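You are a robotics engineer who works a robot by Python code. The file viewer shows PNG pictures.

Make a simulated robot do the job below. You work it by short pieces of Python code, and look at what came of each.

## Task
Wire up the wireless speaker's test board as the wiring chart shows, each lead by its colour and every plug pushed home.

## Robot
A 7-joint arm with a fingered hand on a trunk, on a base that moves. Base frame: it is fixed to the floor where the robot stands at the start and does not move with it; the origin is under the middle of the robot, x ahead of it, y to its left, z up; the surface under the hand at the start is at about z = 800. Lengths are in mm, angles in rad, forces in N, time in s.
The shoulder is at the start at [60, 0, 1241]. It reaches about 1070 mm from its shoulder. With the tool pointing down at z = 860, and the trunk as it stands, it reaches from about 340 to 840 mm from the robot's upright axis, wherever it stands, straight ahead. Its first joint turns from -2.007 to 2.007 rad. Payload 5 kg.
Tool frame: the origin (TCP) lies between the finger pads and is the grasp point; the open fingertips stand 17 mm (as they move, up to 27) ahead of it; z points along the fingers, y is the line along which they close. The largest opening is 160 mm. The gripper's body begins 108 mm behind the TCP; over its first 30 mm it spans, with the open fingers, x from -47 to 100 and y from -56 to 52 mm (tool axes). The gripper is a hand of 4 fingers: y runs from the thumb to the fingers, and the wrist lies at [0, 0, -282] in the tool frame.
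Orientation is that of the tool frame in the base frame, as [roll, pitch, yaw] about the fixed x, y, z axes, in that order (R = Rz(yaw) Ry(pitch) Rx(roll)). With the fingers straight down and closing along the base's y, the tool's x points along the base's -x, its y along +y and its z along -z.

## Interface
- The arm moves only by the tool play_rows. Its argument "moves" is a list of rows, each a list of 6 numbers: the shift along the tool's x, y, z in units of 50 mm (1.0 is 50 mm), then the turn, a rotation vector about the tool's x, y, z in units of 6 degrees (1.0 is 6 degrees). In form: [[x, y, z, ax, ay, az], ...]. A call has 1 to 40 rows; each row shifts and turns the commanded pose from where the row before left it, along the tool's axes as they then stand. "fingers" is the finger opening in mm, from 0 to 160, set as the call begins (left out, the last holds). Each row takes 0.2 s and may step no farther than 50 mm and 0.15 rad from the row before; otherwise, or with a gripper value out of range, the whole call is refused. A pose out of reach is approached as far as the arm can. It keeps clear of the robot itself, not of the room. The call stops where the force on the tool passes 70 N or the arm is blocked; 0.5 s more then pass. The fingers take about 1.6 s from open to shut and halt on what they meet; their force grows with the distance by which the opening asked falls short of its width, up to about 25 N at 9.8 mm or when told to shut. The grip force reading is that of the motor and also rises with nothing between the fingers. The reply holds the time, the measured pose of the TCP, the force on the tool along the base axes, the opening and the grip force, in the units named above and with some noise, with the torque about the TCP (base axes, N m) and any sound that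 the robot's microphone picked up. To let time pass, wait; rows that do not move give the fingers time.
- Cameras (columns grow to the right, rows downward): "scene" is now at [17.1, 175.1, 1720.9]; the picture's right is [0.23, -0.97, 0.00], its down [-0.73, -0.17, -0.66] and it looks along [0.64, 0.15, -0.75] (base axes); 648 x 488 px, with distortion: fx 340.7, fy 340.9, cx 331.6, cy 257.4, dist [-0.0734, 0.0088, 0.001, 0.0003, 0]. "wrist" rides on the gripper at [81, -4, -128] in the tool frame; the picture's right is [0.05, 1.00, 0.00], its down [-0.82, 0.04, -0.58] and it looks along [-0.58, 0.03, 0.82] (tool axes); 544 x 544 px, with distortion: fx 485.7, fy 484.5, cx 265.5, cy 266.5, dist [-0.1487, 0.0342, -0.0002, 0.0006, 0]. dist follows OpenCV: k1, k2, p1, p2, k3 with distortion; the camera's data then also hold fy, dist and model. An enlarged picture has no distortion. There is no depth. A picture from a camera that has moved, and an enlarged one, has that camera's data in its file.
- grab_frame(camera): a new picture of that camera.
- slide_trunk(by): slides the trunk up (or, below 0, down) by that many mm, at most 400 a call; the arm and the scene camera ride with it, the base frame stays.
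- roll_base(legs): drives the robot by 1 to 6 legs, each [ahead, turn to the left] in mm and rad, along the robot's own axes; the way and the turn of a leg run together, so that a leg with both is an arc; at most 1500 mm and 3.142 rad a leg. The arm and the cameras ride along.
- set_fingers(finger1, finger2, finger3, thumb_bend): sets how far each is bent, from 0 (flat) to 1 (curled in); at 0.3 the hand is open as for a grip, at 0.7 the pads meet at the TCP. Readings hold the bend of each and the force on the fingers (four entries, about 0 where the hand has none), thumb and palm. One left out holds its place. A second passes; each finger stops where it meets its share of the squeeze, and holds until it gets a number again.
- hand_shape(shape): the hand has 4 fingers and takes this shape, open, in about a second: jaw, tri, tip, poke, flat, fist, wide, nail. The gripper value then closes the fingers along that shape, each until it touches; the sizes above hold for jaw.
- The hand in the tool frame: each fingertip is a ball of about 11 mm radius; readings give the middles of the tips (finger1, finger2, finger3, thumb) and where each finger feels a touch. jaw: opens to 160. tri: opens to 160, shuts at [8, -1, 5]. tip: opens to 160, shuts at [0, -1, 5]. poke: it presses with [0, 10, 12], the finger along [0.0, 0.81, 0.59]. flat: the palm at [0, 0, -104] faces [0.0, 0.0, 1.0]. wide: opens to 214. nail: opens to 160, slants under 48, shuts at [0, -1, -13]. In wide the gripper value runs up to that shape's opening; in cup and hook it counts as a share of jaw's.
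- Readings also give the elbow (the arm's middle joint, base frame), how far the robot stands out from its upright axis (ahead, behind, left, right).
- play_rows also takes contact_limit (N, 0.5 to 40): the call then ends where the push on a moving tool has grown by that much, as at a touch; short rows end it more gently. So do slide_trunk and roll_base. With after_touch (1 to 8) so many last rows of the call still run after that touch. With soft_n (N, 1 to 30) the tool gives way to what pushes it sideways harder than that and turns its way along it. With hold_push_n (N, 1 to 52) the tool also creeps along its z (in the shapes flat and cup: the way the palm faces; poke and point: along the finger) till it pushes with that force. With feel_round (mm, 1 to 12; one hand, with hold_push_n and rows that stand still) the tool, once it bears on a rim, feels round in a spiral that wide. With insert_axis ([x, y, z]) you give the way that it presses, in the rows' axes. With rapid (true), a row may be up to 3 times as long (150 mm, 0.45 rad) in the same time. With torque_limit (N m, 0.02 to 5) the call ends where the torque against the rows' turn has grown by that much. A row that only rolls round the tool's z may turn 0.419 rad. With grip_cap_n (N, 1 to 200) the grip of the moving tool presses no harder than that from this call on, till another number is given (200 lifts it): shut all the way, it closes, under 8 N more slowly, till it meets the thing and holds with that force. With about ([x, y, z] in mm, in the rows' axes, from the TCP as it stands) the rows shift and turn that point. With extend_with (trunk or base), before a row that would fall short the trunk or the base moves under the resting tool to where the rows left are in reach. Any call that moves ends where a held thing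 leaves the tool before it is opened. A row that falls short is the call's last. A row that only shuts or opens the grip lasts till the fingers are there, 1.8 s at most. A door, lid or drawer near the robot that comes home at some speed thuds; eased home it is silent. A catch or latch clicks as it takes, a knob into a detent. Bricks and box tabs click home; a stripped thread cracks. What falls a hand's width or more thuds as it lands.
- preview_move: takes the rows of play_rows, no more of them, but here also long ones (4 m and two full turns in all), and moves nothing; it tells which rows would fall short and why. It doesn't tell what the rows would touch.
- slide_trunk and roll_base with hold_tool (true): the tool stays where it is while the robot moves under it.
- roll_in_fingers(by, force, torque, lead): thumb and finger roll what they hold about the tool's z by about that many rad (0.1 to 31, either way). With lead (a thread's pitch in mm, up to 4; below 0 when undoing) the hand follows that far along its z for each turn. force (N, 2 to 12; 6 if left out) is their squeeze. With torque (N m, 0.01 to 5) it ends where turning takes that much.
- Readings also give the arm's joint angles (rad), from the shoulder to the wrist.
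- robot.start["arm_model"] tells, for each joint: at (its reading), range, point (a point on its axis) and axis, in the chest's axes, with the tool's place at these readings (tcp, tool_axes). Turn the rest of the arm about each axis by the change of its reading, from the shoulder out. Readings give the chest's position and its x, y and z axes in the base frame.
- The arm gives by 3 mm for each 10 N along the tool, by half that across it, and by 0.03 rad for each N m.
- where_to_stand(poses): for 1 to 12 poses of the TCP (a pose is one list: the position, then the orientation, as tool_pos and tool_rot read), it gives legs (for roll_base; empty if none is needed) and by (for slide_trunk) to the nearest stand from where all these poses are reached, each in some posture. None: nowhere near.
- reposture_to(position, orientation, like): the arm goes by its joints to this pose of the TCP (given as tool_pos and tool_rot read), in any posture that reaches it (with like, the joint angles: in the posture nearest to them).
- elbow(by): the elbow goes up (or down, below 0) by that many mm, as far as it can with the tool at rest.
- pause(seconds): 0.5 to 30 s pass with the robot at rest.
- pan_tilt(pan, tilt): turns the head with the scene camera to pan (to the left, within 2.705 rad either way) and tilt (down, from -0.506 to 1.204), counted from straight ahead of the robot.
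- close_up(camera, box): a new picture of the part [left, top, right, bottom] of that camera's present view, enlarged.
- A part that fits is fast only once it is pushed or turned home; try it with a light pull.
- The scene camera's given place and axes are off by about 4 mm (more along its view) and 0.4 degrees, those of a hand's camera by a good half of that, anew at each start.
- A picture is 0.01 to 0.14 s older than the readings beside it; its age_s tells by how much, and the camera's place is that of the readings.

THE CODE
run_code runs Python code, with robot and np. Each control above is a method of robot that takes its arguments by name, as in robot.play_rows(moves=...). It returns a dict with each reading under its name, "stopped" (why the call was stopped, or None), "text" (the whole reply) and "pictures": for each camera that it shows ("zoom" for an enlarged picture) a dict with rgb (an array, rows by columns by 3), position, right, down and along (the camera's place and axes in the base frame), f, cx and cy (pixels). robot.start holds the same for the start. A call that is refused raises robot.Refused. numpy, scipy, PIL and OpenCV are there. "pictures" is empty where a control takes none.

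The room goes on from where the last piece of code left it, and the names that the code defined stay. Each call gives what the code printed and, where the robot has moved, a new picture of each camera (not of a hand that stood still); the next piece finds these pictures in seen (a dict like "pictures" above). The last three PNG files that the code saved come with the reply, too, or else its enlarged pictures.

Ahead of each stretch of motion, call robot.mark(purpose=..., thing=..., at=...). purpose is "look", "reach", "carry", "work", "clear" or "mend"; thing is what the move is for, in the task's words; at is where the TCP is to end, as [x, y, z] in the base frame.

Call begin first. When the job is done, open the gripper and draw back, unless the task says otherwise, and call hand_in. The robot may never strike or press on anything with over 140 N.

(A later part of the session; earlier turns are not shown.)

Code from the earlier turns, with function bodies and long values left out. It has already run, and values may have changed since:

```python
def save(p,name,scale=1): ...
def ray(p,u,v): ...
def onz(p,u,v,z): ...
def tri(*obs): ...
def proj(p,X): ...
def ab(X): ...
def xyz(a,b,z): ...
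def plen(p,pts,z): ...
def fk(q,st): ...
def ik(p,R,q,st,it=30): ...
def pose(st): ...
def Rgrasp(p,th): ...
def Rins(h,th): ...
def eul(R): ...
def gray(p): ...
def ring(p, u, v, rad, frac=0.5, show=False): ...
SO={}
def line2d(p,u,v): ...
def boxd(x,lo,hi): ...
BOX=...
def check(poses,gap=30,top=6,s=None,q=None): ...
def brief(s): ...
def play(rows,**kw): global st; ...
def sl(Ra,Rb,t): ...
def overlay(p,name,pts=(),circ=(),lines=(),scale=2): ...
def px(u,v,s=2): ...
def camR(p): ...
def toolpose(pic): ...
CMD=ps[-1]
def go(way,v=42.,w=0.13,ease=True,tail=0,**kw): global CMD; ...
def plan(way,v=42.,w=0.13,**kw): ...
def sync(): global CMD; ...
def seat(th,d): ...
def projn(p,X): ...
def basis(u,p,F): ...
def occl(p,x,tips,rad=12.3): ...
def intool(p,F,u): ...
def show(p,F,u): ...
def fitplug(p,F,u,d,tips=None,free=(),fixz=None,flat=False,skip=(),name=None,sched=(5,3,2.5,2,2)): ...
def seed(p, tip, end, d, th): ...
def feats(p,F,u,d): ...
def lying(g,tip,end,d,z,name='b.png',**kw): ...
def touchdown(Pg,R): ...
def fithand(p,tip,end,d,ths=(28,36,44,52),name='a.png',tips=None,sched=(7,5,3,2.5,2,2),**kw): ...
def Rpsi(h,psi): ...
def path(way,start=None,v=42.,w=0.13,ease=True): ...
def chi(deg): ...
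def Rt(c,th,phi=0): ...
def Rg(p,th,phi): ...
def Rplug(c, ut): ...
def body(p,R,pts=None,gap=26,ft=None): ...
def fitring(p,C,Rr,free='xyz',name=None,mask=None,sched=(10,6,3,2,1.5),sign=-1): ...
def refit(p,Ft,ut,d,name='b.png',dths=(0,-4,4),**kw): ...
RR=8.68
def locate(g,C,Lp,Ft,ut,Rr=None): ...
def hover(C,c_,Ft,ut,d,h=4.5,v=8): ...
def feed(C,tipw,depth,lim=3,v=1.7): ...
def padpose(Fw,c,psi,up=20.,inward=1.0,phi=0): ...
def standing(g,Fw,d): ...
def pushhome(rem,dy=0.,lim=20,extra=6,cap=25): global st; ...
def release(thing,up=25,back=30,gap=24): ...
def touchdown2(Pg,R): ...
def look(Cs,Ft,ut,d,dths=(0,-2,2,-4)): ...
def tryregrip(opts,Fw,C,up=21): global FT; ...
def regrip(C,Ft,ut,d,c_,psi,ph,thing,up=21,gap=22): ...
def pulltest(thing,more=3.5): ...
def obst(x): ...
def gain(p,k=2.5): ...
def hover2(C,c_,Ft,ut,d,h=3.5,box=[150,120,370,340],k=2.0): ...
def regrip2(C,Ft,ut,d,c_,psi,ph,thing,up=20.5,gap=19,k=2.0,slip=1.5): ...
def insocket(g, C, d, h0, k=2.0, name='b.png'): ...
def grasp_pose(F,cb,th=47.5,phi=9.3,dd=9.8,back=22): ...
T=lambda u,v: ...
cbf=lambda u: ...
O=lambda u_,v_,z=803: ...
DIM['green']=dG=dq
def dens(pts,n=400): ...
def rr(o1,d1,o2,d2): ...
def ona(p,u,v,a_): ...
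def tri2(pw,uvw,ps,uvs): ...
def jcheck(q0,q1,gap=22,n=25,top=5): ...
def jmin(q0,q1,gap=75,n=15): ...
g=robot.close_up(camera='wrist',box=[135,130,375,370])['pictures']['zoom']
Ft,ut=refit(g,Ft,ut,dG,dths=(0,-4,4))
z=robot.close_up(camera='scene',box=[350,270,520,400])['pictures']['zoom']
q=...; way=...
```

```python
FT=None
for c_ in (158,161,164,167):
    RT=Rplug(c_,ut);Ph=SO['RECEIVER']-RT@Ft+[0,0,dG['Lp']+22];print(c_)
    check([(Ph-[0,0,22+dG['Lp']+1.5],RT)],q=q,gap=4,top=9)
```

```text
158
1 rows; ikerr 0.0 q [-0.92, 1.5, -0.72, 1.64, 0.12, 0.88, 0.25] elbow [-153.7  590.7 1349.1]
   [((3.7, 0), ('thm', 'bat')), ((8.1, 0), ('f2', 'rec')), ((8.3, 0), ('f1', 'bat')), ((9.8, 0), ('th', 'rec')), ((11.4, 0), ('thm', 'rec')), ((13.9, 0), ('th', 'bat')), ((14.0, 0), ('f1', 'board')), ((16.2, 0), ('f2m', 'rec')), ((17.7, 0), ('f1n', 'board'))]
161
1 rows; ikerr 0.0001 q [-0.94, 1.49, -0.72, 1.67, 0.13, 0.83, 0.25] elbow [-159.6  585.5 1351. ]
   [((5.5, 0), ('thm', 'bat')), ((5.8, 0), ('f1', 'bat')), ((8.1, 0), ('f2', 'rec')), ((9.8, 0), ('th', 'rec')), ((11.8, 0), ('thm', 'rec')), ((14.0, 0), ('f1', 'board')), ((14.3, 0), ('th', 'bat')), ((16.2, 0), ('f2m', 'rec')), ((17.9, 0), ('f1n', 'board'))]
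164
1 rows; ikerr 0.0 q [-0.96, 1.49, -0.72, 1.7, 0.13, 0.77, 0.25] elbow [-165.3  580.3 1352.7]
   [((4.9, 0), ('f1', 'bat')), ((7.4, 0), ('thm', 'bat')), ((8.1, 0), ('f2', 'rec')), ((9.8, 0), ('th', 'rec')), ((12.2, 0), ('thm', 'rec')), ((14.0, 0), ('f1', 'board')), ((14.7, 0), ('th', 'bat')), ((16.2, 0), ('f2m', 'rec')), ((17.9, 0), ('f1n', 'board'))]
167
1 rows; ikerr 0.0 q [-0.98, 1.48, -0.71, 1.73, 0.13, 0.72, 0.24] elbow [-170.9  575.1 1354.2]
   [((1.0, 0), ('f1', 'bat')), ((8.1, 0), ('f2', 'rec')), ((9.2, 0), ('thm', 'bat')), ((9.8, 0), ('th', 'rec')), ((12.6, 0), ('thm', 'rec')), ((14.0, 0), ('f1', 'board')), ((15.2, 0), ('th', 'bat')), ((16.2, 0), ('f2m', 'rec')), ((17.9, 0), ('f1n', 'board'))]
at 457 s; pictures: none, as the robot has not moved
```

```python
FT=(95,4);RT=Rplug(161,ut);Ph=SO['RECEIVER']-RT@Ft+[0,0,dG['Lp']+22]
way=[(Ph+xyz(-14,16,80),sl(CMD[1],RT,0.75)),(Ph,RT)]
go(way,v=26,w=0.1)
st=robot.set_fingers(finger1=0,finger3=0);brief(st);FT=None
g=robot.close_up(camera='wrist',box=[130,70,410,350])['pictures']['zoom']
Ft,ut=refit(g,Ft,ut,dG)
C,tipw=locate(g,SO['RECEIVER'],dG['Lp'],Ft,ut)
```

```text
t 459.3 stop None abz [192.7 719.  891.8] F [-0.2, -0.3, 0.3] M [0.04, 0.0, -0.01] gap 1.4 grip 8.1 ff [0.1, 7.7, 0.0, 0.1, 7.7, 0.0]
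  tips [[30.1, 94.1, 4.2], [-0.2, 11.1, -10.8], [-29.9, 95.2, 4.4], [-0.4, -15.8, -13.3]] q [-0.958, 1.407, -0.742, 1.751, 0.094, 0.833, 0.232] elbow [-166.7  578.7 1385.7]
  >> touch: [-, [-2.6, 4.0, -0.9], -, [-3.1, -7.4, -1.9]]
  >> joints allow a turn about the tool's z of: [1.92, -4.014]
t 460.3 stop None abz [192.4 719.1 891.8] F [0.5, -0.2, 0.1] M [0.0, 0.0, -0.01] gap 121.1 grip 8.0 ff [0.0, 7.7, 0.0, 0.1, 7.6, 0.0]
  tips [[29.7, 117.2, -9.2], [-0.2, 11.1, -10.8], [-30.6, 118.0, -8.6], [-0.4, -15.8, -13.3]] q [-0.958, 1.407, -0.742, 1.751, 0.096, 0.831, 0.232] elbow [-165.3  578.7 1386.3]
  >> mean force: [-0.01, 0.36, -0.13]
  >> touch: [-, [-3.5, 4.2, -1.8], -, [-3.3, -6.3, -1.8]]
0 (0.235, 85)  tool F [8.36, -1.91, 9.98] theta 46.1 yaw 0.8 | world [191.1 716.6 877. ] u [   0.6    0.4 -100. ]
-4 (0.237, 85)  tool F [8.35, -1.91, 9.98] theta 46.1 yaw 0.8 | world [191.1 716.5 877. ] u [   0.6    0.4 -100. ]
4 (0.244, 85)  tool F [8.36, -1.91, 9.98] theta 46.1 yaw 0.8 | world [191.1 716.6 877. ] u [   0.7    0.4 -100. ]
ring [191.2 720.7 842. ] (0.14, 120) tip [191.2 716.6 862.7] diff [  0.    4.1 -20.7] axis [   0.6    0.4 -100. ]
at 460 s; pictures: scene, wrist, b.png
```

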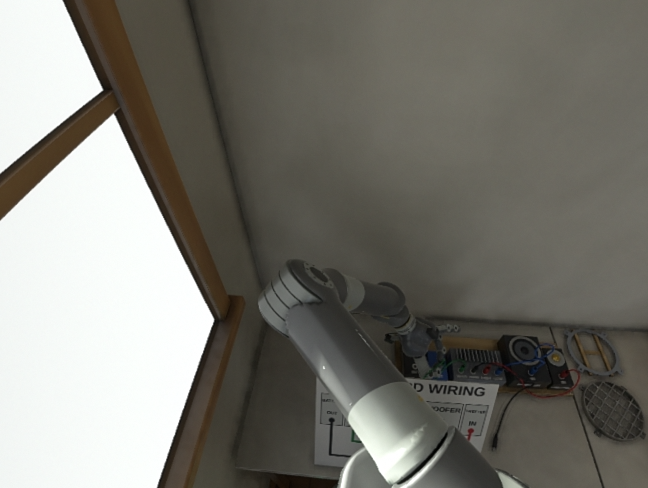

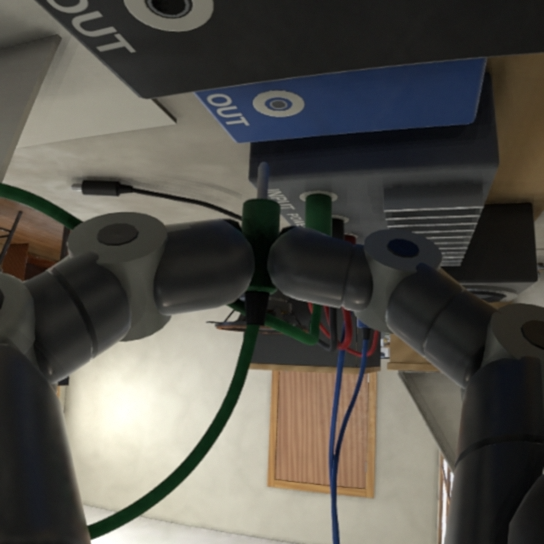

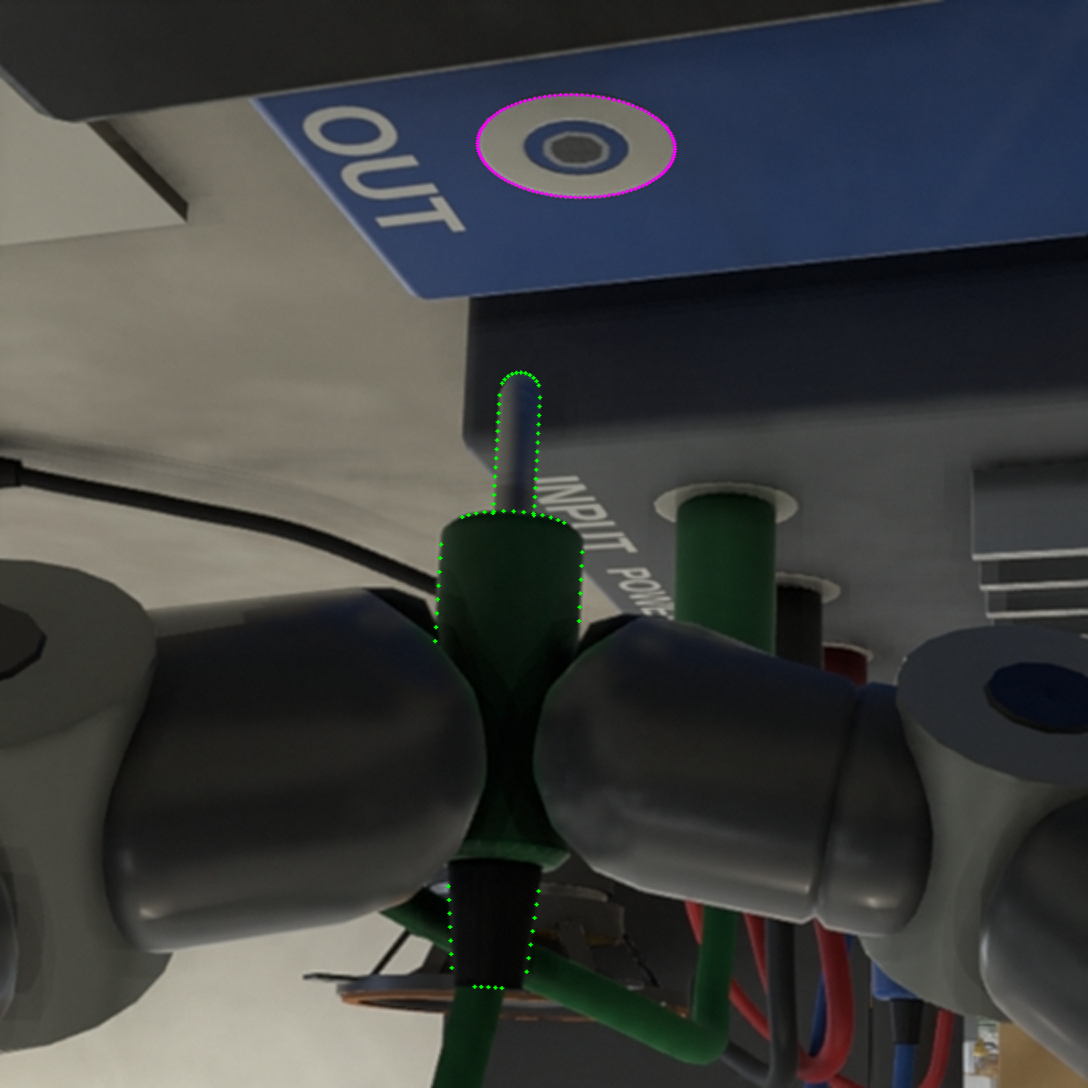

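```python
C1=C.copy()
g,Ft,ut,C,tipw=hover2(C,161,Ft,ut,dG,h=4.0,box=[150,110,380,340],k=1.6)
```

```text
t 461.7 stop None abz [191.3 723.6 875.5] F [0.2, 0.3, -0.5] M [-0.02, -0.03, 0.03] gap 124.5 grip 7.7 ff [0.0, 7.6, 0.0, 0.0, 7.7, 0.1]
  tips [[29.8, 120.7, -11.5], [-0.2, 11.1, -10.8], [-30.3, 121.8, -11.6], [-0.4, -15.8, -13.3]] q [-0.942, 1.442, -0.731, 1.709, 0.099, 0.836, 0.244] elbow [-163.8  582.6 1367.7]
  >> touch: [-, [-2.9, 4.6, -1.4], -, [-3.2, -7.2, -1.6]]
  >> joints allow a turn about the tool's z of: [1.745, -4.014]
0 (0.38, 85)  tool F [8.11, -1.86, 10.32] theta 44.8 yaw 0.8 | world [192.8 719.5 862. ] u [  -1.7    1.  -100. ]
-2 (0.376, 85)  tool F [8.12, -1.86, 10.3] theta 44.8 yaw 0.8 | world [192.8 719.5 862. ] u [  -1.6    1.  -100. ]
2 (0.38, 85)  tool F [8.12, -1.86, 10.31] theta 44.8 yaw 0.8 | world [192.8 719.5 862. ] u [  -1.6    1.  -100. ]
ring [261.6 700.4 811.6] (0.5, 59) tip [192.6 719.7 847.8] diff [ 69.  -19.2 -36.2] axis [  -1.6    1.  -100. ]
at 462 s; pictures: scene, wrist, b.png
```

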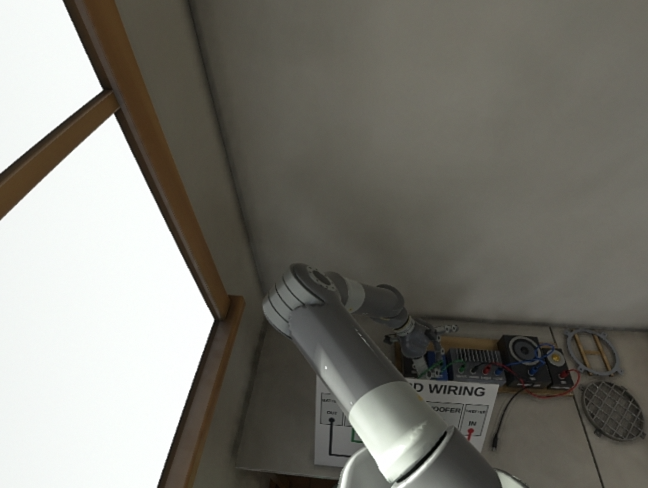

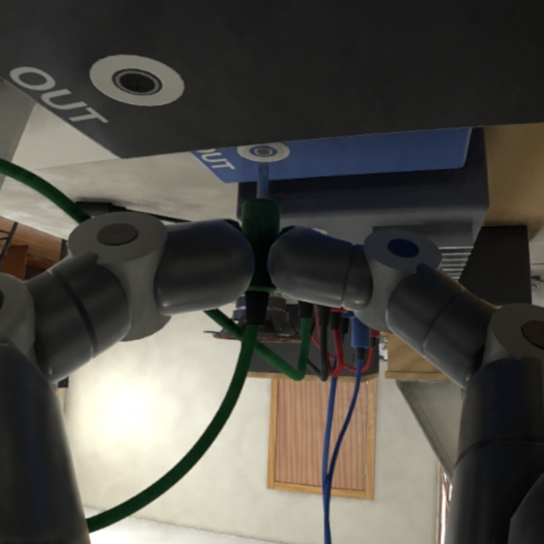

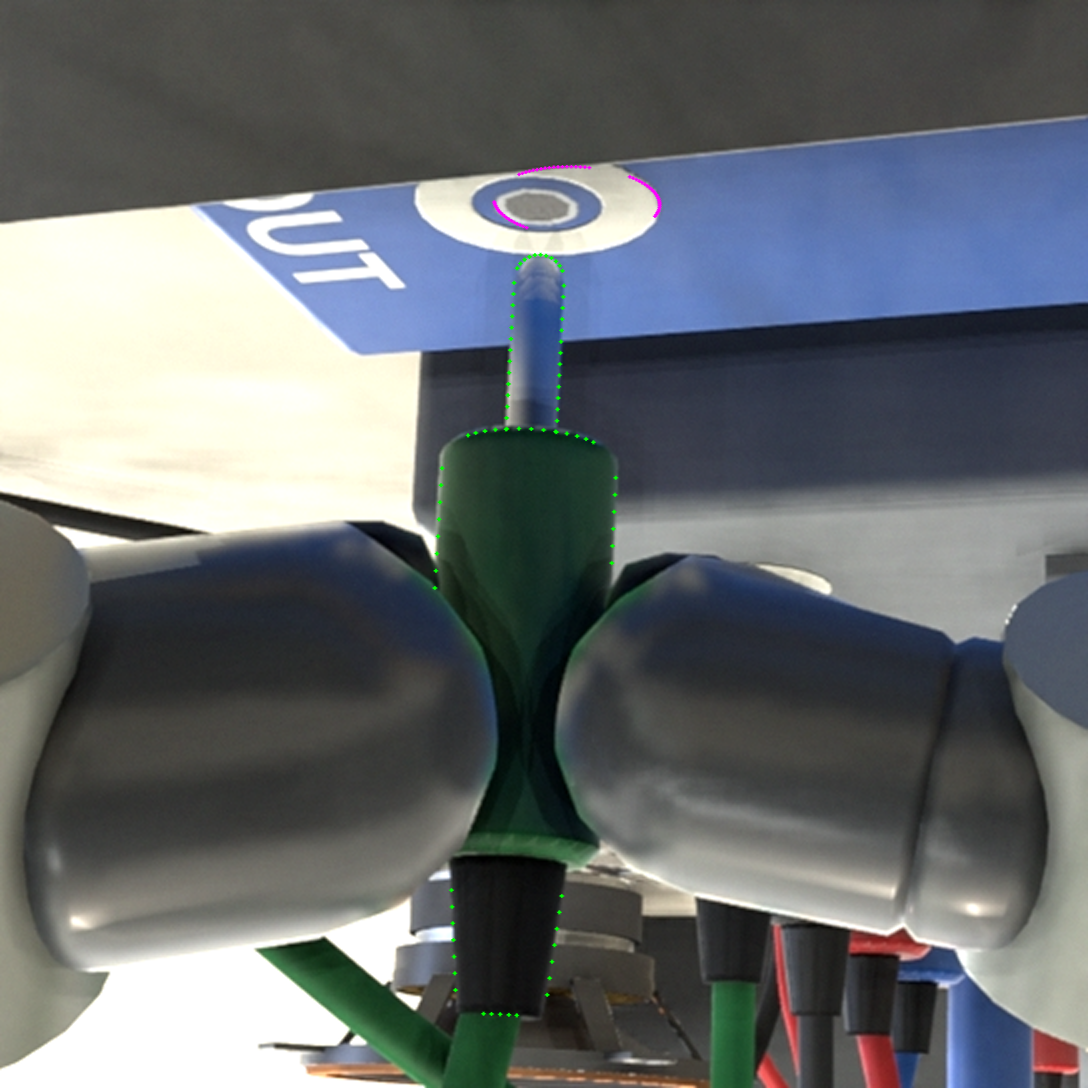

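```python
c0=onz(g,*px(538,206),843.3);print(ab(c0))
mask=lambda x:x[:,1]*2<(190-(x[:,0]*2-410)*0.105+6)
C,_,e=fitring(g,c0,RR,name='a.png',mask=mask,sched=(4,3,2,1.5,1.5))
pc,Rc=toolpose(g);tipw=pc+Rc@(Ft+dG['Lp']*ut);print('ring',ab(C),e,'tip',ab(tipw),'diff',ab(C-tipw))
```

```text
[194.  718.9 843.3]
ring [193.2 719.  843.7] (0.14, 75) tip [192.6 719.7 847.8] diff [ 0.6 -0.7 -4.1]
at 462 s; pictures: a.png
```

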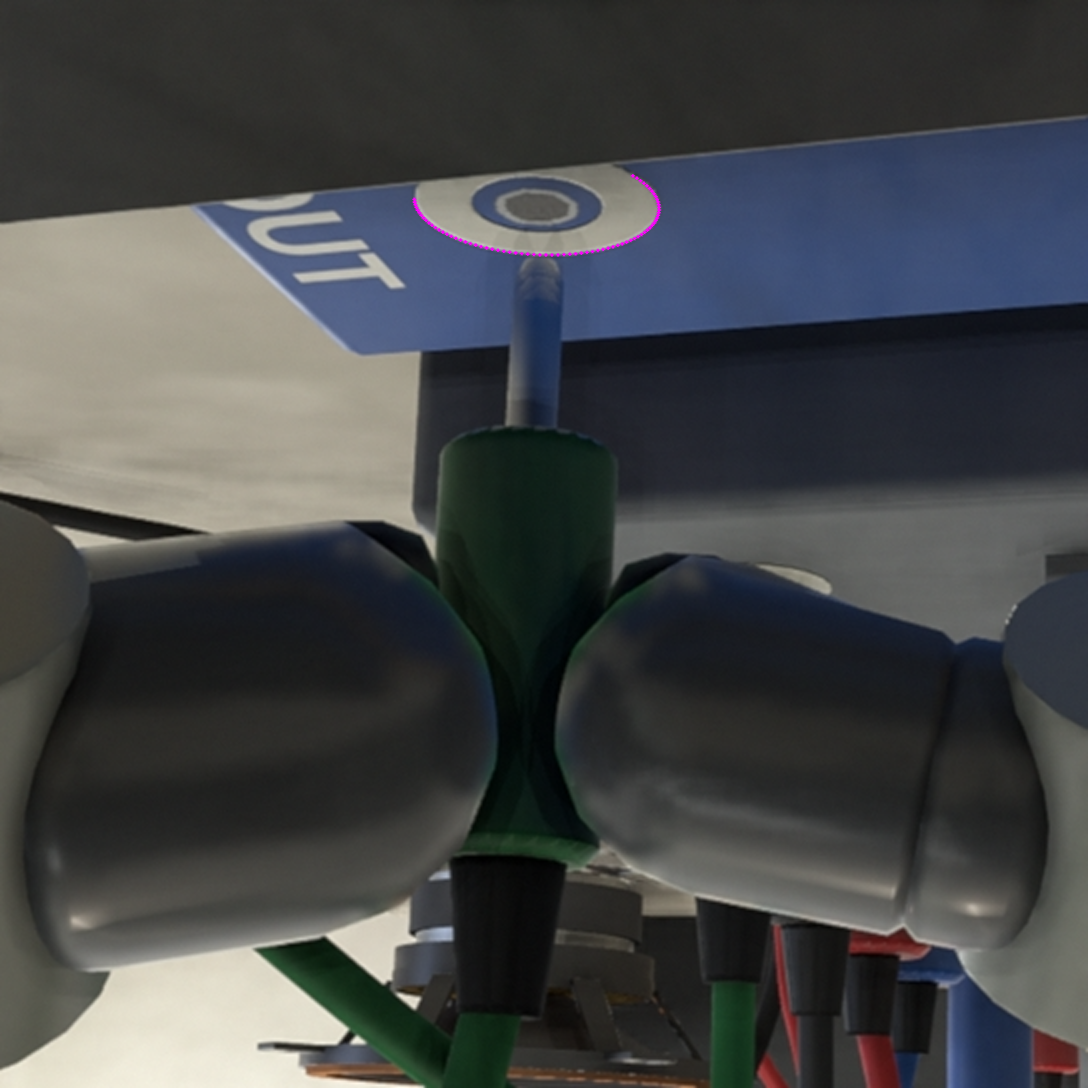

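```python
robot.mark(purpose='work',thing='green lead, plug into RECEIVER OUT',at=(CMD[0]+[0,0,-18]).tolist())
zs0=None
g=feed(C,tipw,3.0,lim=3,v=1.5)
if not st['stopped']:
    Pa=CMD[0].copy()
    go([(CMD[0]+[0,0,-9],CMD[1])],v=1.4,ease=False,contact_limit=7)
    print('went',ab(sync()[0]-Pa))
g=robot.close_up(camera='wrist',box=[150,110,380,340])['pictures']['zoom']
Fb,ub=refit(gain(g,1.6),Ft,ut,dG,dths=(0,),skip=('tip','pin'))
pc,Rc=toolpose(g);print('front above ring',ab(pc+Rc@Fb-C))
```

```text
t 463.1 stop None abz [190.3 723.2 868.1] F [0.1, 0.8, 0.6] M [-0.02, -0.03, 0.02] gap 124.4 grip 7.0 ff [0.0, 7.8, 0.0, 0.0, 7.2, 0.0]
  tips [[29.8, 120.7, -11.5], [-0.2, 11.1, -10.8], [-30.3, 121.8, -11.6], [-0.4, -15.8, -13.3]] q [-0.935, 1.459, -0.724, 1.691, 0.098, 0.841, 0.244] elbow [-158.2  587.7 1363.5]
  >> touch: [-, [-3.9, 4.1, -1.2], -, [-4.7, -7.9, -1.7]]
  >> joints allow a turn about the tool's z of: [1.745, -4.014]
went [-0.8  0.7 -9. ] depth 4.9
t 465.7 stop None abz [192.5 722.2 858.6] F [0.9, 0.1, 2.4] M [-0.05, 0.0, 0.01] gap 123.9 grip 7.9 ff [0.1, 7.9, 0.0, 0.0, 7.6, 0.0]
  tips [[29.8, 120.7, -11.5], [-0.2, 11.1, -10.8], [-30.3, 121.8, -11.6], [-0.4, -15.8, -13.3]] q [-0.93, 1.477, -0.719, 1.674, 0.101, 0.841, 0.253] elbow [-159.1  590.3 1355.9]
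  >> touch: [-, [-3.4, 4.1, -1.3], -, [-6.5, -6.7, -3.1]]
  >> joints allow a turn about the tool's z of: [1.745, -4.014]
went [-0.3  0.1 -7.2]
0 (0.448, 45)  tool F [9.15, -1.71, 7.18] theta 55.6 yaw 1.8 | world [189.7 720.2 847.3] u [ 16.9  -4.2 -98.5]
front above ring [-3.5  1.2  3.7]
at 466 s; pictures: scene, wrist, a.png, b.png
```

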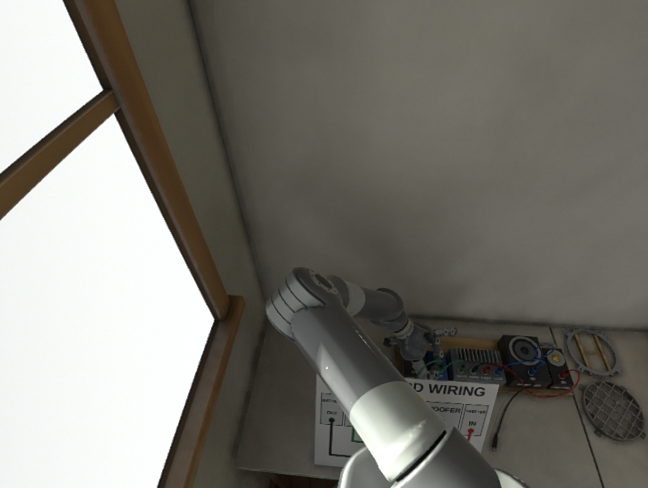

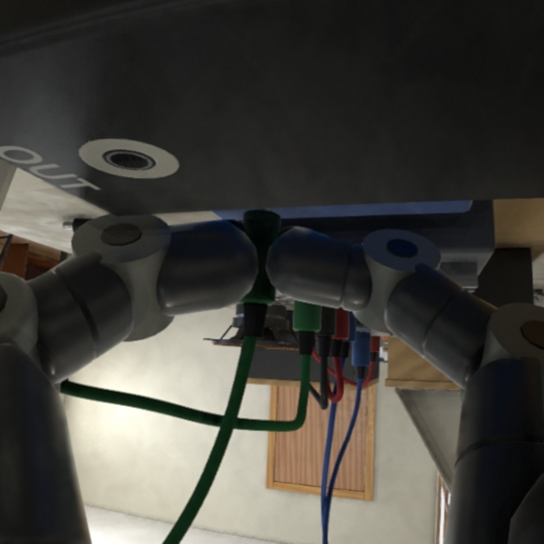

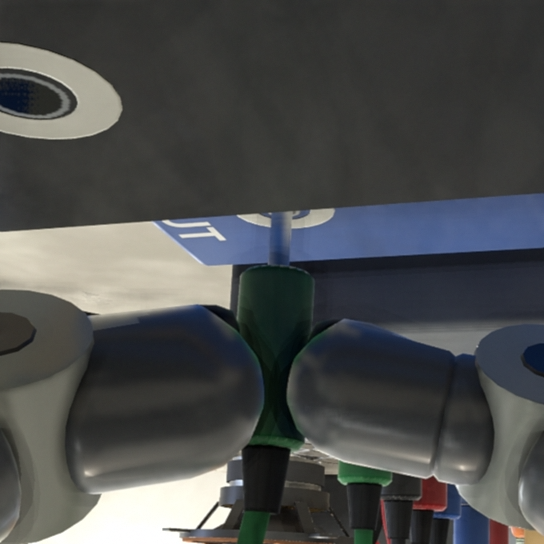

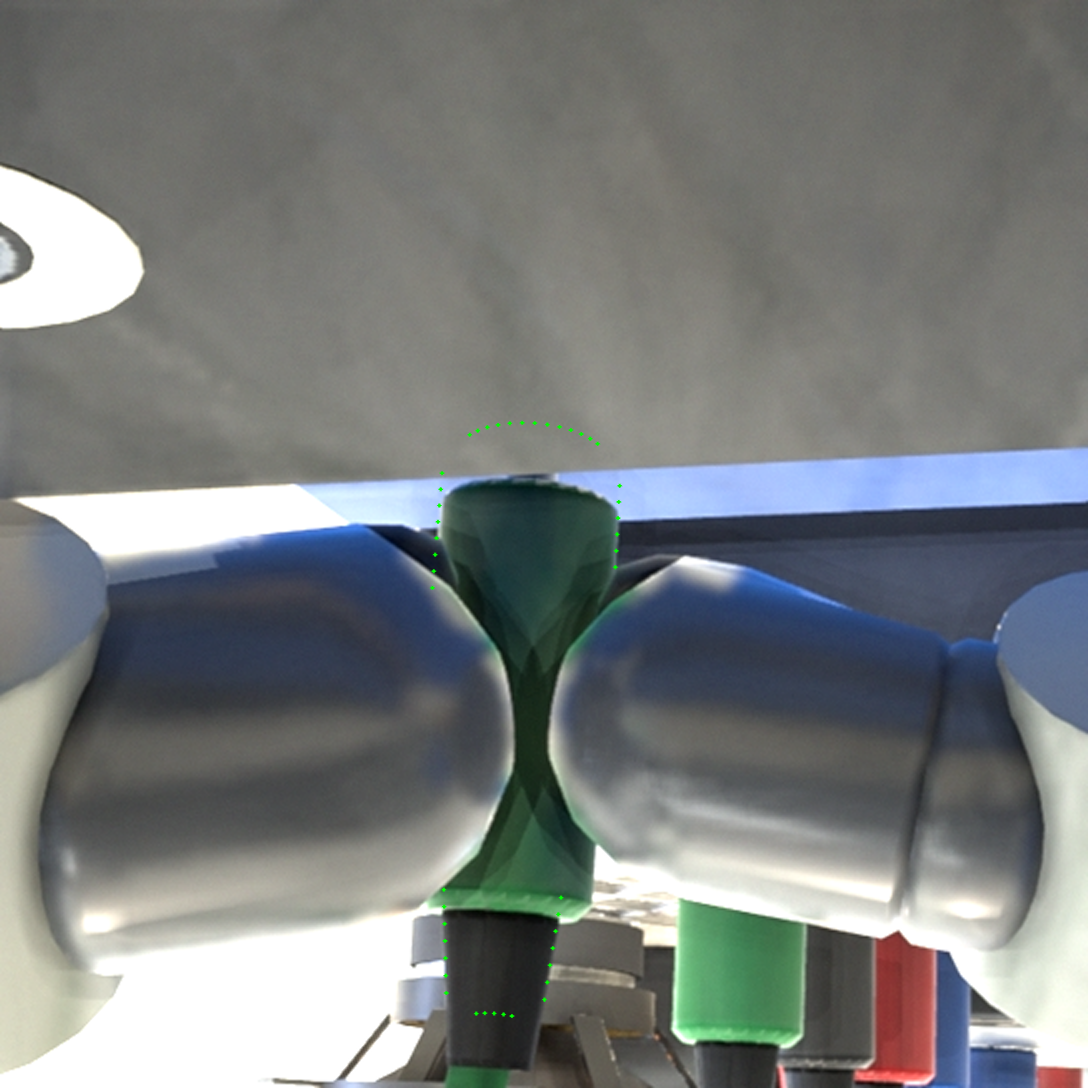

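```python
Fb,ub=refit(gain(g,1.6),Ft-3.9*ut,ut,dG,dths=(0,),skip=('tip','pin'))
pc,Rc=toolpose(g);Fw=pc+Rc@Fb;print('front above ring',ab(Fw-C))
Fw=np.r_[(Fw[:2]+C[:2])/2,Fw[2]]
tryregrip([(163,36,2),(166,32,2),(160,36,0)],Fw,C,up=20.5)
```

```text
0 (0.365, 43)  tool F [6.35, -1.53, 7.19] theta 39.3 yaw 2.0 | world [191.6 719.7 849.3] u [ -9.8   5.5 -99.4]
front above ring [-1.6  0.7  5.6]
-- 163 36 2
2 rows; ikerr 0.0 q [-0.87, 1.36, -0.66, 1.83, 0.22, 0.55, 0.22] elbow [-137.6  599.5 1401.1]
   [((14.8, 0), ('f2', 'rec')), ((15.9, 0), ('th', 'rec')), ((16.1, 0), ('thm', 'bat'))]
1 rows; ikerr 0.0 q [-0.87, 1.36, -0.66, 1.83, 0.22, 0.55, 0.22] elbow [-137.6  599.5 1401.1]
   [((15.8, 0), ('f2', 'rec')), ((16.3, 0), ('th', 'rec'))]
1 rows; ikerr 0.0 q [-0.86, 1.37, -0.66, 1.82, 0.23, 0.55, 0.23] elbow [-137.2  600.8 1395.4]
   [((9.2, 0), ('f2', 'rec')), ((9.6, 0), ('th', 'rec')), ((14.9, 0), ('thm', 'rec')), ((18.8, 0), ('thm', 'bat')), ((19.5, 0), ('f2m', 'rec'))]
-- 166 32 2
3 rows; ikerr 0.0 q [-0.81, 1.3, -0.62, 1.89, 0.25, 0.43, 0.17] elbow [-119.9  608.1 1423.8]
   [((13.8, 0), ('thm', 'bat')), ((14.2, 0), ('f2', 'rec')), ((15.2, 0), ('f1', 'bat'))]
1 rows; ikerr 0.0 q [-0.81, 1.3, -0.62, 1.89, 0.25, 0.43, 0.17] elbow [-119.9  608.1 1423.8]
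   [((15.8, 0), ('f2', 'rec')), ((16.3, 0), ('th', 'rec'))]
1 rows; ikerr 0.0 q [-0.81, 1.31, -0.61, 1.88, 0.25, 0.42, 0.18] elbow [-119.5  609.6 1418. ]
   [((9.2, 0), ('f2', 'rec')), ((9.7, 0), ('th', 'rec')), ((15.4, 0), ('thm', 'rec')), ((18.4, 0), ('f1', 'bat')), ((19.9, 0), ('f2m', 'rec'))]
-- 160 36 0
2 rows; ikerr 0.0 q [-0.83, 1.36, -0.66, 1.79, 0.2, 0.64, 0.2] elbow [-128.2  606.9 1399.7]
   [((14.4, 0), ('f2', 'rec')), ((15.4, 0), ('thm', 'bat')), ((16.3, 0), ('th', 'rec'))]
1 rows; ikerr 0.0 q [-0.83, 1.36, -0.66, 1.79, 0.2, 0.64, 0.2] elbow [-128.2  606.9 1399.7]
   [((15.1, 0), ('f3', 'fins')), ((15.2, 0), ('f2', 'rec'))]
1 rows; ikerr 0.0 q [-0.83, 1.38, -0.66, 1.78, 0.21, 0.64, 0.21] elbow [-127.7  608.1 1394.1]
   [((8.6, 0), ('f2', 'rec')), ((10.2, 0), ('th', 'rec')), ((15.6, 0), ('thm', 'rec')), ((17.1, 0), ('thm', 'bat')), ((18.1, 0), ('f2m', 'rec'))]
at 466 s; pictures: b.png
```

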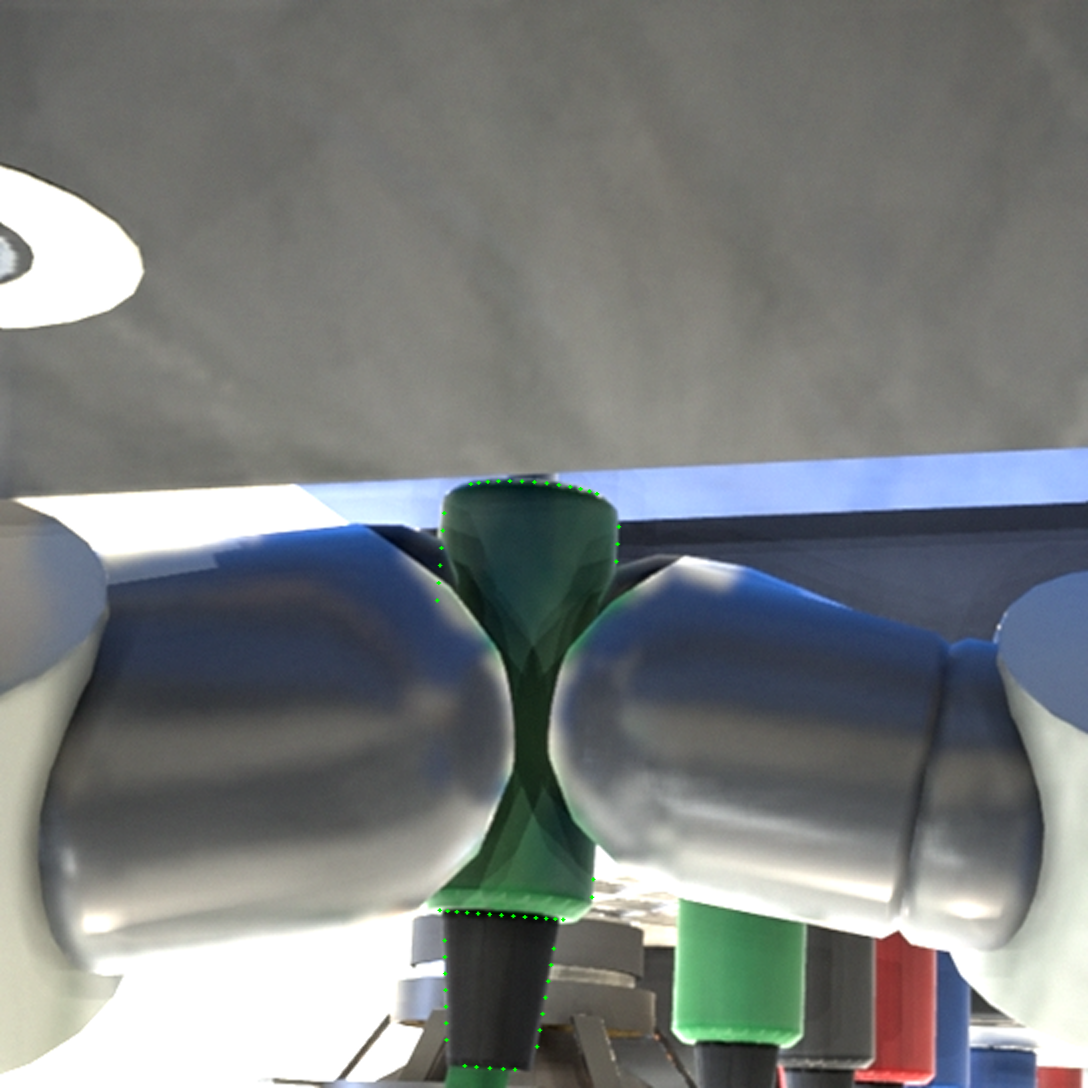

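```python
g,F,u,off=regrip2(C,Fb,ub,dG,163,36,2,'green lead, push plug home in RECEIVER OUT',k=1.6,slip=0)
```

```text
0 (0.366, 71)  tool F [6.25, -1.5, 7.31] theta 39.9 yaw 2.1 | world [191.8 719.7 849.3] u [ -8.7   5.3 -99.5]
front [191.8 719.7 849.3] ring [193.2 719.  843.7]
t 467.6 stop None abz [191.5 721.8 859.5] F [-0.3, -0.4, -0.1] M [0.01, 0.0, -0.01] gap 17.9 grip 0.1 ff [0.0, 0.0, 0.0, 0.0, 0.0, 0.0]
  tips [[30.2, 124.0, -15.4], [0.3, 19.9, -10.5], [-30.3, 121.8, -11.6], [-0.3, -23.7, -13.4]] q [-0.93, 1.477, -0.717, 1.677, 0.101, 0.838, 0.253] elbow [-159.1  590.3 1355.9]
  >> mean force: [0.16, 0.32, 0.25]
  >> joints allow a turn about the tool's z of: [1.745, -4.014]
t 468.8 stop None abz [201.3 719.8 859.2] F [-0.1, -0.3, -0.4] M [-0.01, -0.02, -0.03] gap 18.0 grip 0.0 ff [0.0, 0.0, 0.0, 0.1, 0.0, 0.0]
  tips [[30.2, 124.0, -15.4], [0.3, 19.9, -10.5], [-29.4, 123.0, -14.1], [-0.3, -23.7, -13.4]] q [-0.864, 1.356, -0.66, 1.838, 0.218, 0.548, 0.225] elbow [-137.7  600.9 1400.6]
  >> joints allow a turn about the tool's z of: [2.443, -4.189]
(0.449, 76) front [191.4 720.1 849.3] axis [   1.6    0.2 -100. ] pads at 18.7 from front; axis off pads (tool) [ 1.9  0.6 -1.3]
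at 469 s; pictures: scene, wrist, c.png, b.png
```

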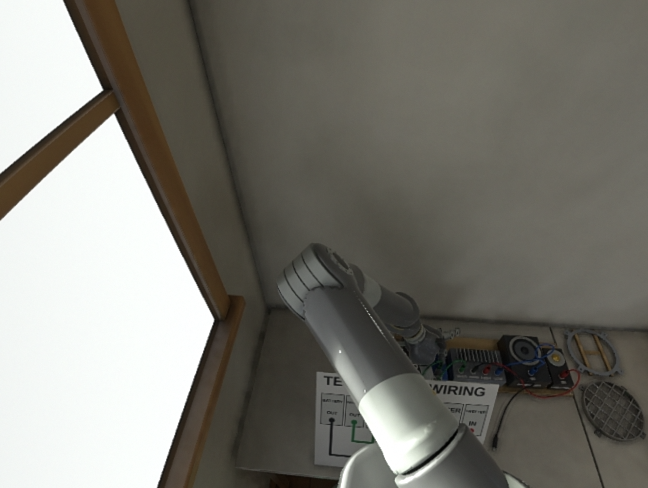

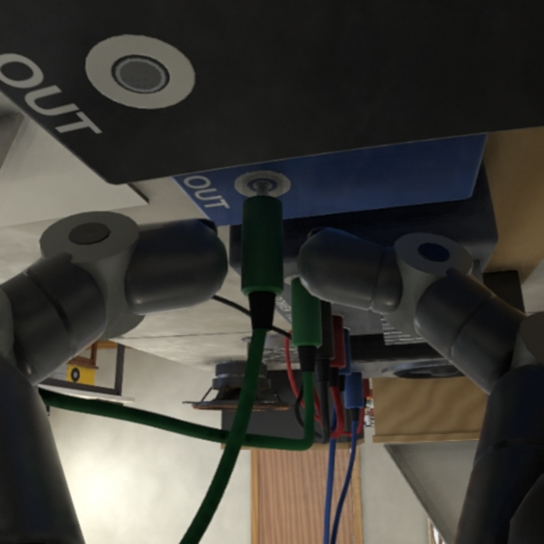

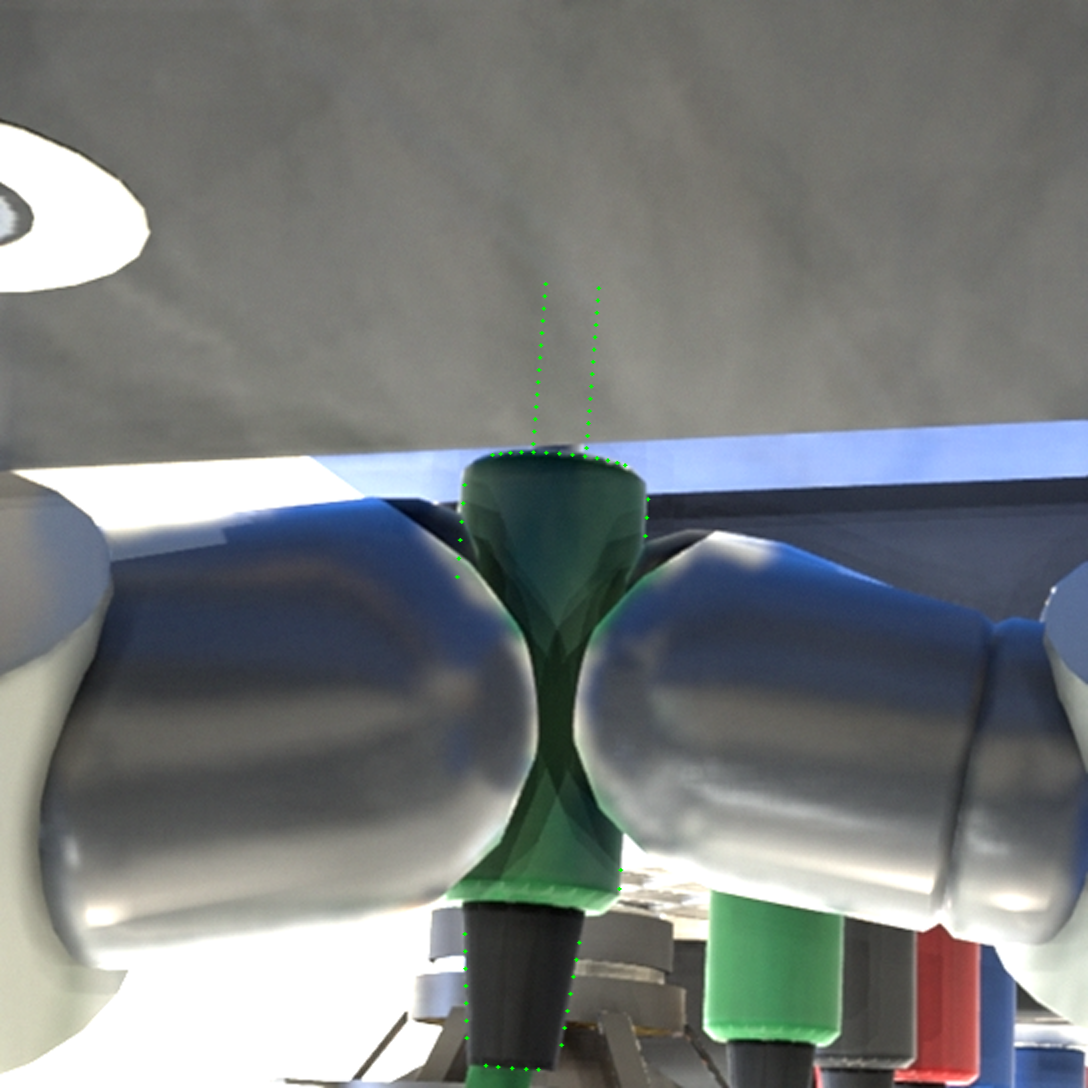

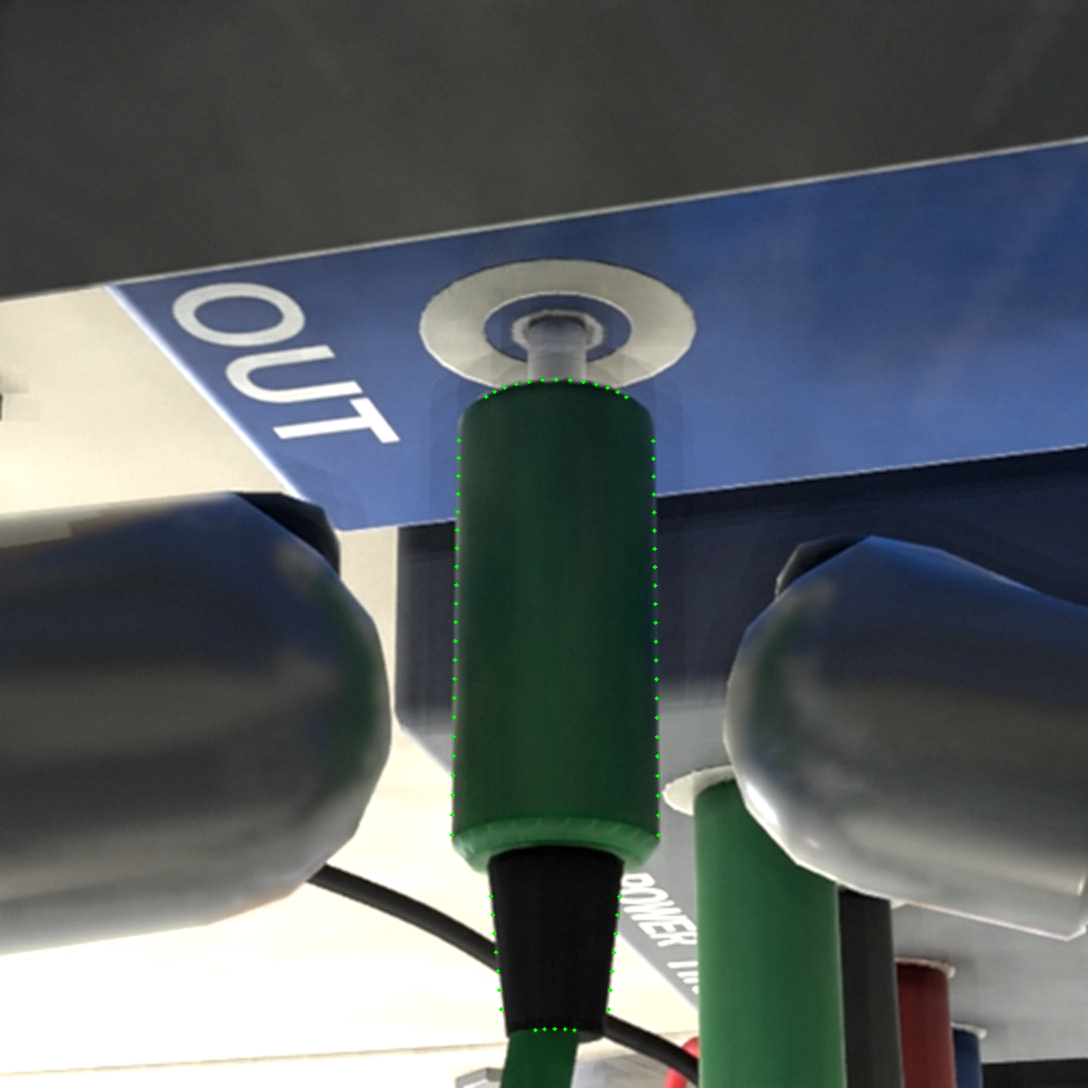

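```python
r_=pushhome(6.3,0,lim=18,extra=10.5)
g1=robot.close_up(camera='wrist',box=[210,170,310,240])['pictures']['zoom'];save(gain(g1,1.8),'a.png',1.5)
```

```text
t 470.1 stop None abz [202.7 719.6 858. ] F [0.6, -0.7, -0.4] M [-0.01, -0.02, 0.02] gap 5.1 grip 24.9 ff [0.0, 21.4, 0.1, 0.0, 20.5, 0.0]
  tips [[29.9, 111.2, -4.2], [-0.3, 12.4, -12.5], [-29.0, 110.4, -2.7], [0.3, -16.3, -14.9]] q [-0.864, 1.358, -0.66, 1.834, 0.218, 0.548, 0.227] elbow [-138.1  599.9 1401.1]
  >> mean force: [0.34, 0.13, -0.08]
  >> touch: [-, [1.0, 4.5, -11.9], -, [0.3, -7.9, -14.1]]
  >> joints allow a turn about the tool's z of: [2.443, -4.189]
t 471.0 stop None abz [202.7 719.5 858.1] F [0.3, 0.7, 0.1] M [-0.04, -0.02, -0.04] gap 129.7 grip 22.0 ff [0.0, 22.2, 0.1, 0.0, 21.8, 0.1]
  tips [[30.6, 125.2, -14.5], [-0.3, 12.4, -12.5], [-30.0, 123.8, -14.0], [0.3, -16.3, -14.9]] q [-0.864, 1.358, -0.66, 1.834, 0.218, 0.548, 0.227] elbow [-138.1  599.9 1401.1]
  >> mean force: [0.65, 0.37, -0.03]
  >> touch: [-, [0.5, 5.1, -11.4], -, [-0.4, -7.3, -14.7]]
t 473.6 stop stopped in row 10: the force on the tool changed by as much as was asked; the commanded pose now lies on the row's line, as far along as the tool got abz [200.8 720.3 851.8] F [-1.1, -0.4, 3.9] M [0.04, 0.01, 0.0] gap 129.4 grip 22.9 ff [0.0, 22.6, 0.0, 0.0, 23.7, 0.1]
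  tips [[30.6, 125.2, -14.5], [-0.3, 12.4, -12.5], [-30.1, 125.1, -14.5], [0.3, -16.3, -14.9]] q [-0.857, 1.37, -0.653, 1.822, 0.22, 0.545, 0.232] elbow [-135.3  599.2 1396.6]
  >> touch: [-, [0.5, 4.9, -12.5], -, [-0.2, -6.7, -13.4]]
  >> joints allow a turn about the tool's z of: [2.443, -4.189]
  >> heard: snap
  >> stopped in row 10: the force on the tool changed by as much as was asked; the commanded pose now lies on the row's line, as far along as the tool got
went [-0.8  0.5 -5.6]
at 474 s; pictures: scene, wrist, a.png
```

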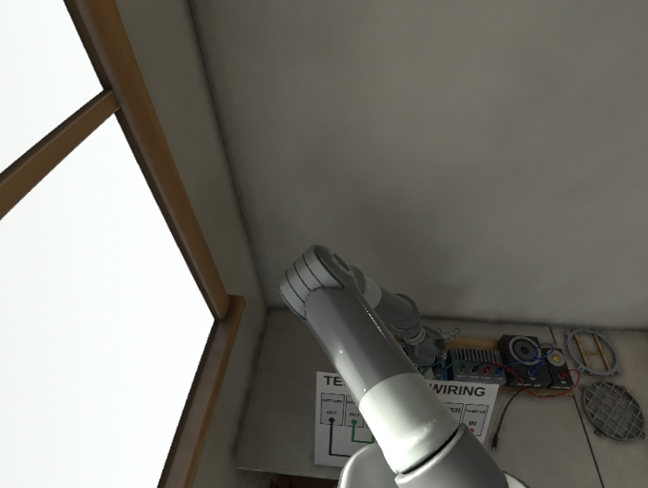

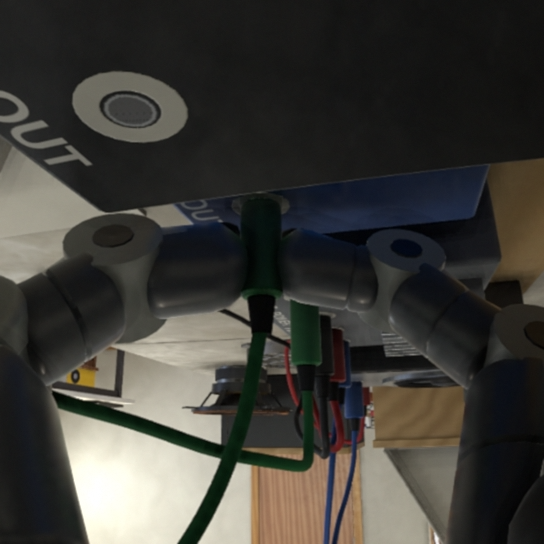

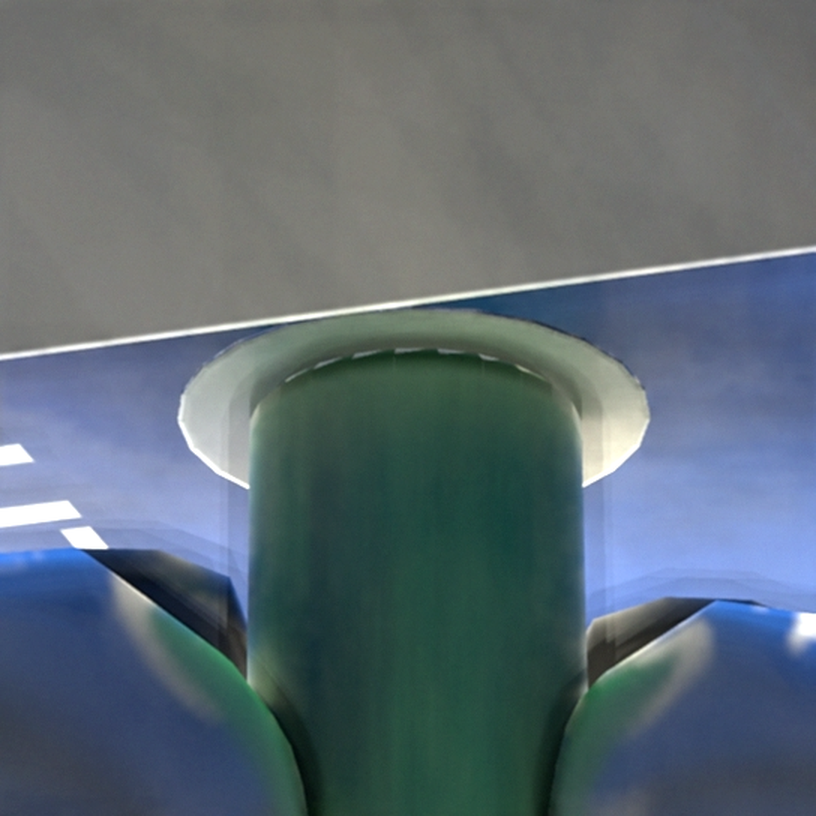

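```python
sync();pulltest('green lead, plug in RECEIVER OUT',more=2.4)
g2=robot.close_up(camera='wrist',box=[210,170,310,240])['pictures']['zoom'];save(gain(g2,1.8),'b.png',1.5)
w=robot.grab_frame(camera='wrist')['pictures']['wrist']
gq=robot.close_up(camera='wrist',box=[50,15,210,175])['pictures']['zoom']
ys,xs=np.nonzero(gray(gq)>0.5*(np.median(gray(gq))+np.percentile(gray(gq),95)));m=(xs>60)&(ys<430)
C0=onz(gq,np.median(xs[m]),np.median(ys[m]),859);Cq,_,e=fitring(gq,C0,RR,sched=(30,16,10,6,3,2,1.5),name='a.png');print(ab(C0),ab(Cq),e)
```

```text
t 475.0 stop None abz [201.5 722.1 853.4] F [-1.6, 0.2, -3.1] M [-0.04, -0.01, 0.01] gap 129.5 grip 20.8 ff [0.1, 20.4, 0.1, 0.0, 21.0, 0.0]
  tips [[30.6, 125.2, -14.5], [-0.3, 12.4, -12.5], [-30.1, 125.1, -14.5], [0.3, -16.3, -14.9]] q [-0.86, 1.368, -0.654, 1.826, 0.218, 0.546, 0.232] elbow [-136.3  600.5 1397.1]
  >> mean force: [-0.66, 0.3, -0.78]
  >> touch: [-, [0.6, 5.1, -11.5], -, [0.0, -7.6, -12.6]]
  >> joints allow a turn about the tool's z of: [2.618, -4.189]
[119.6 717.9 859. ] [118.8 719.1 861. ] (0.38, 120)
at 475 s; pictures: scene, wrist, b.png, a.png
```

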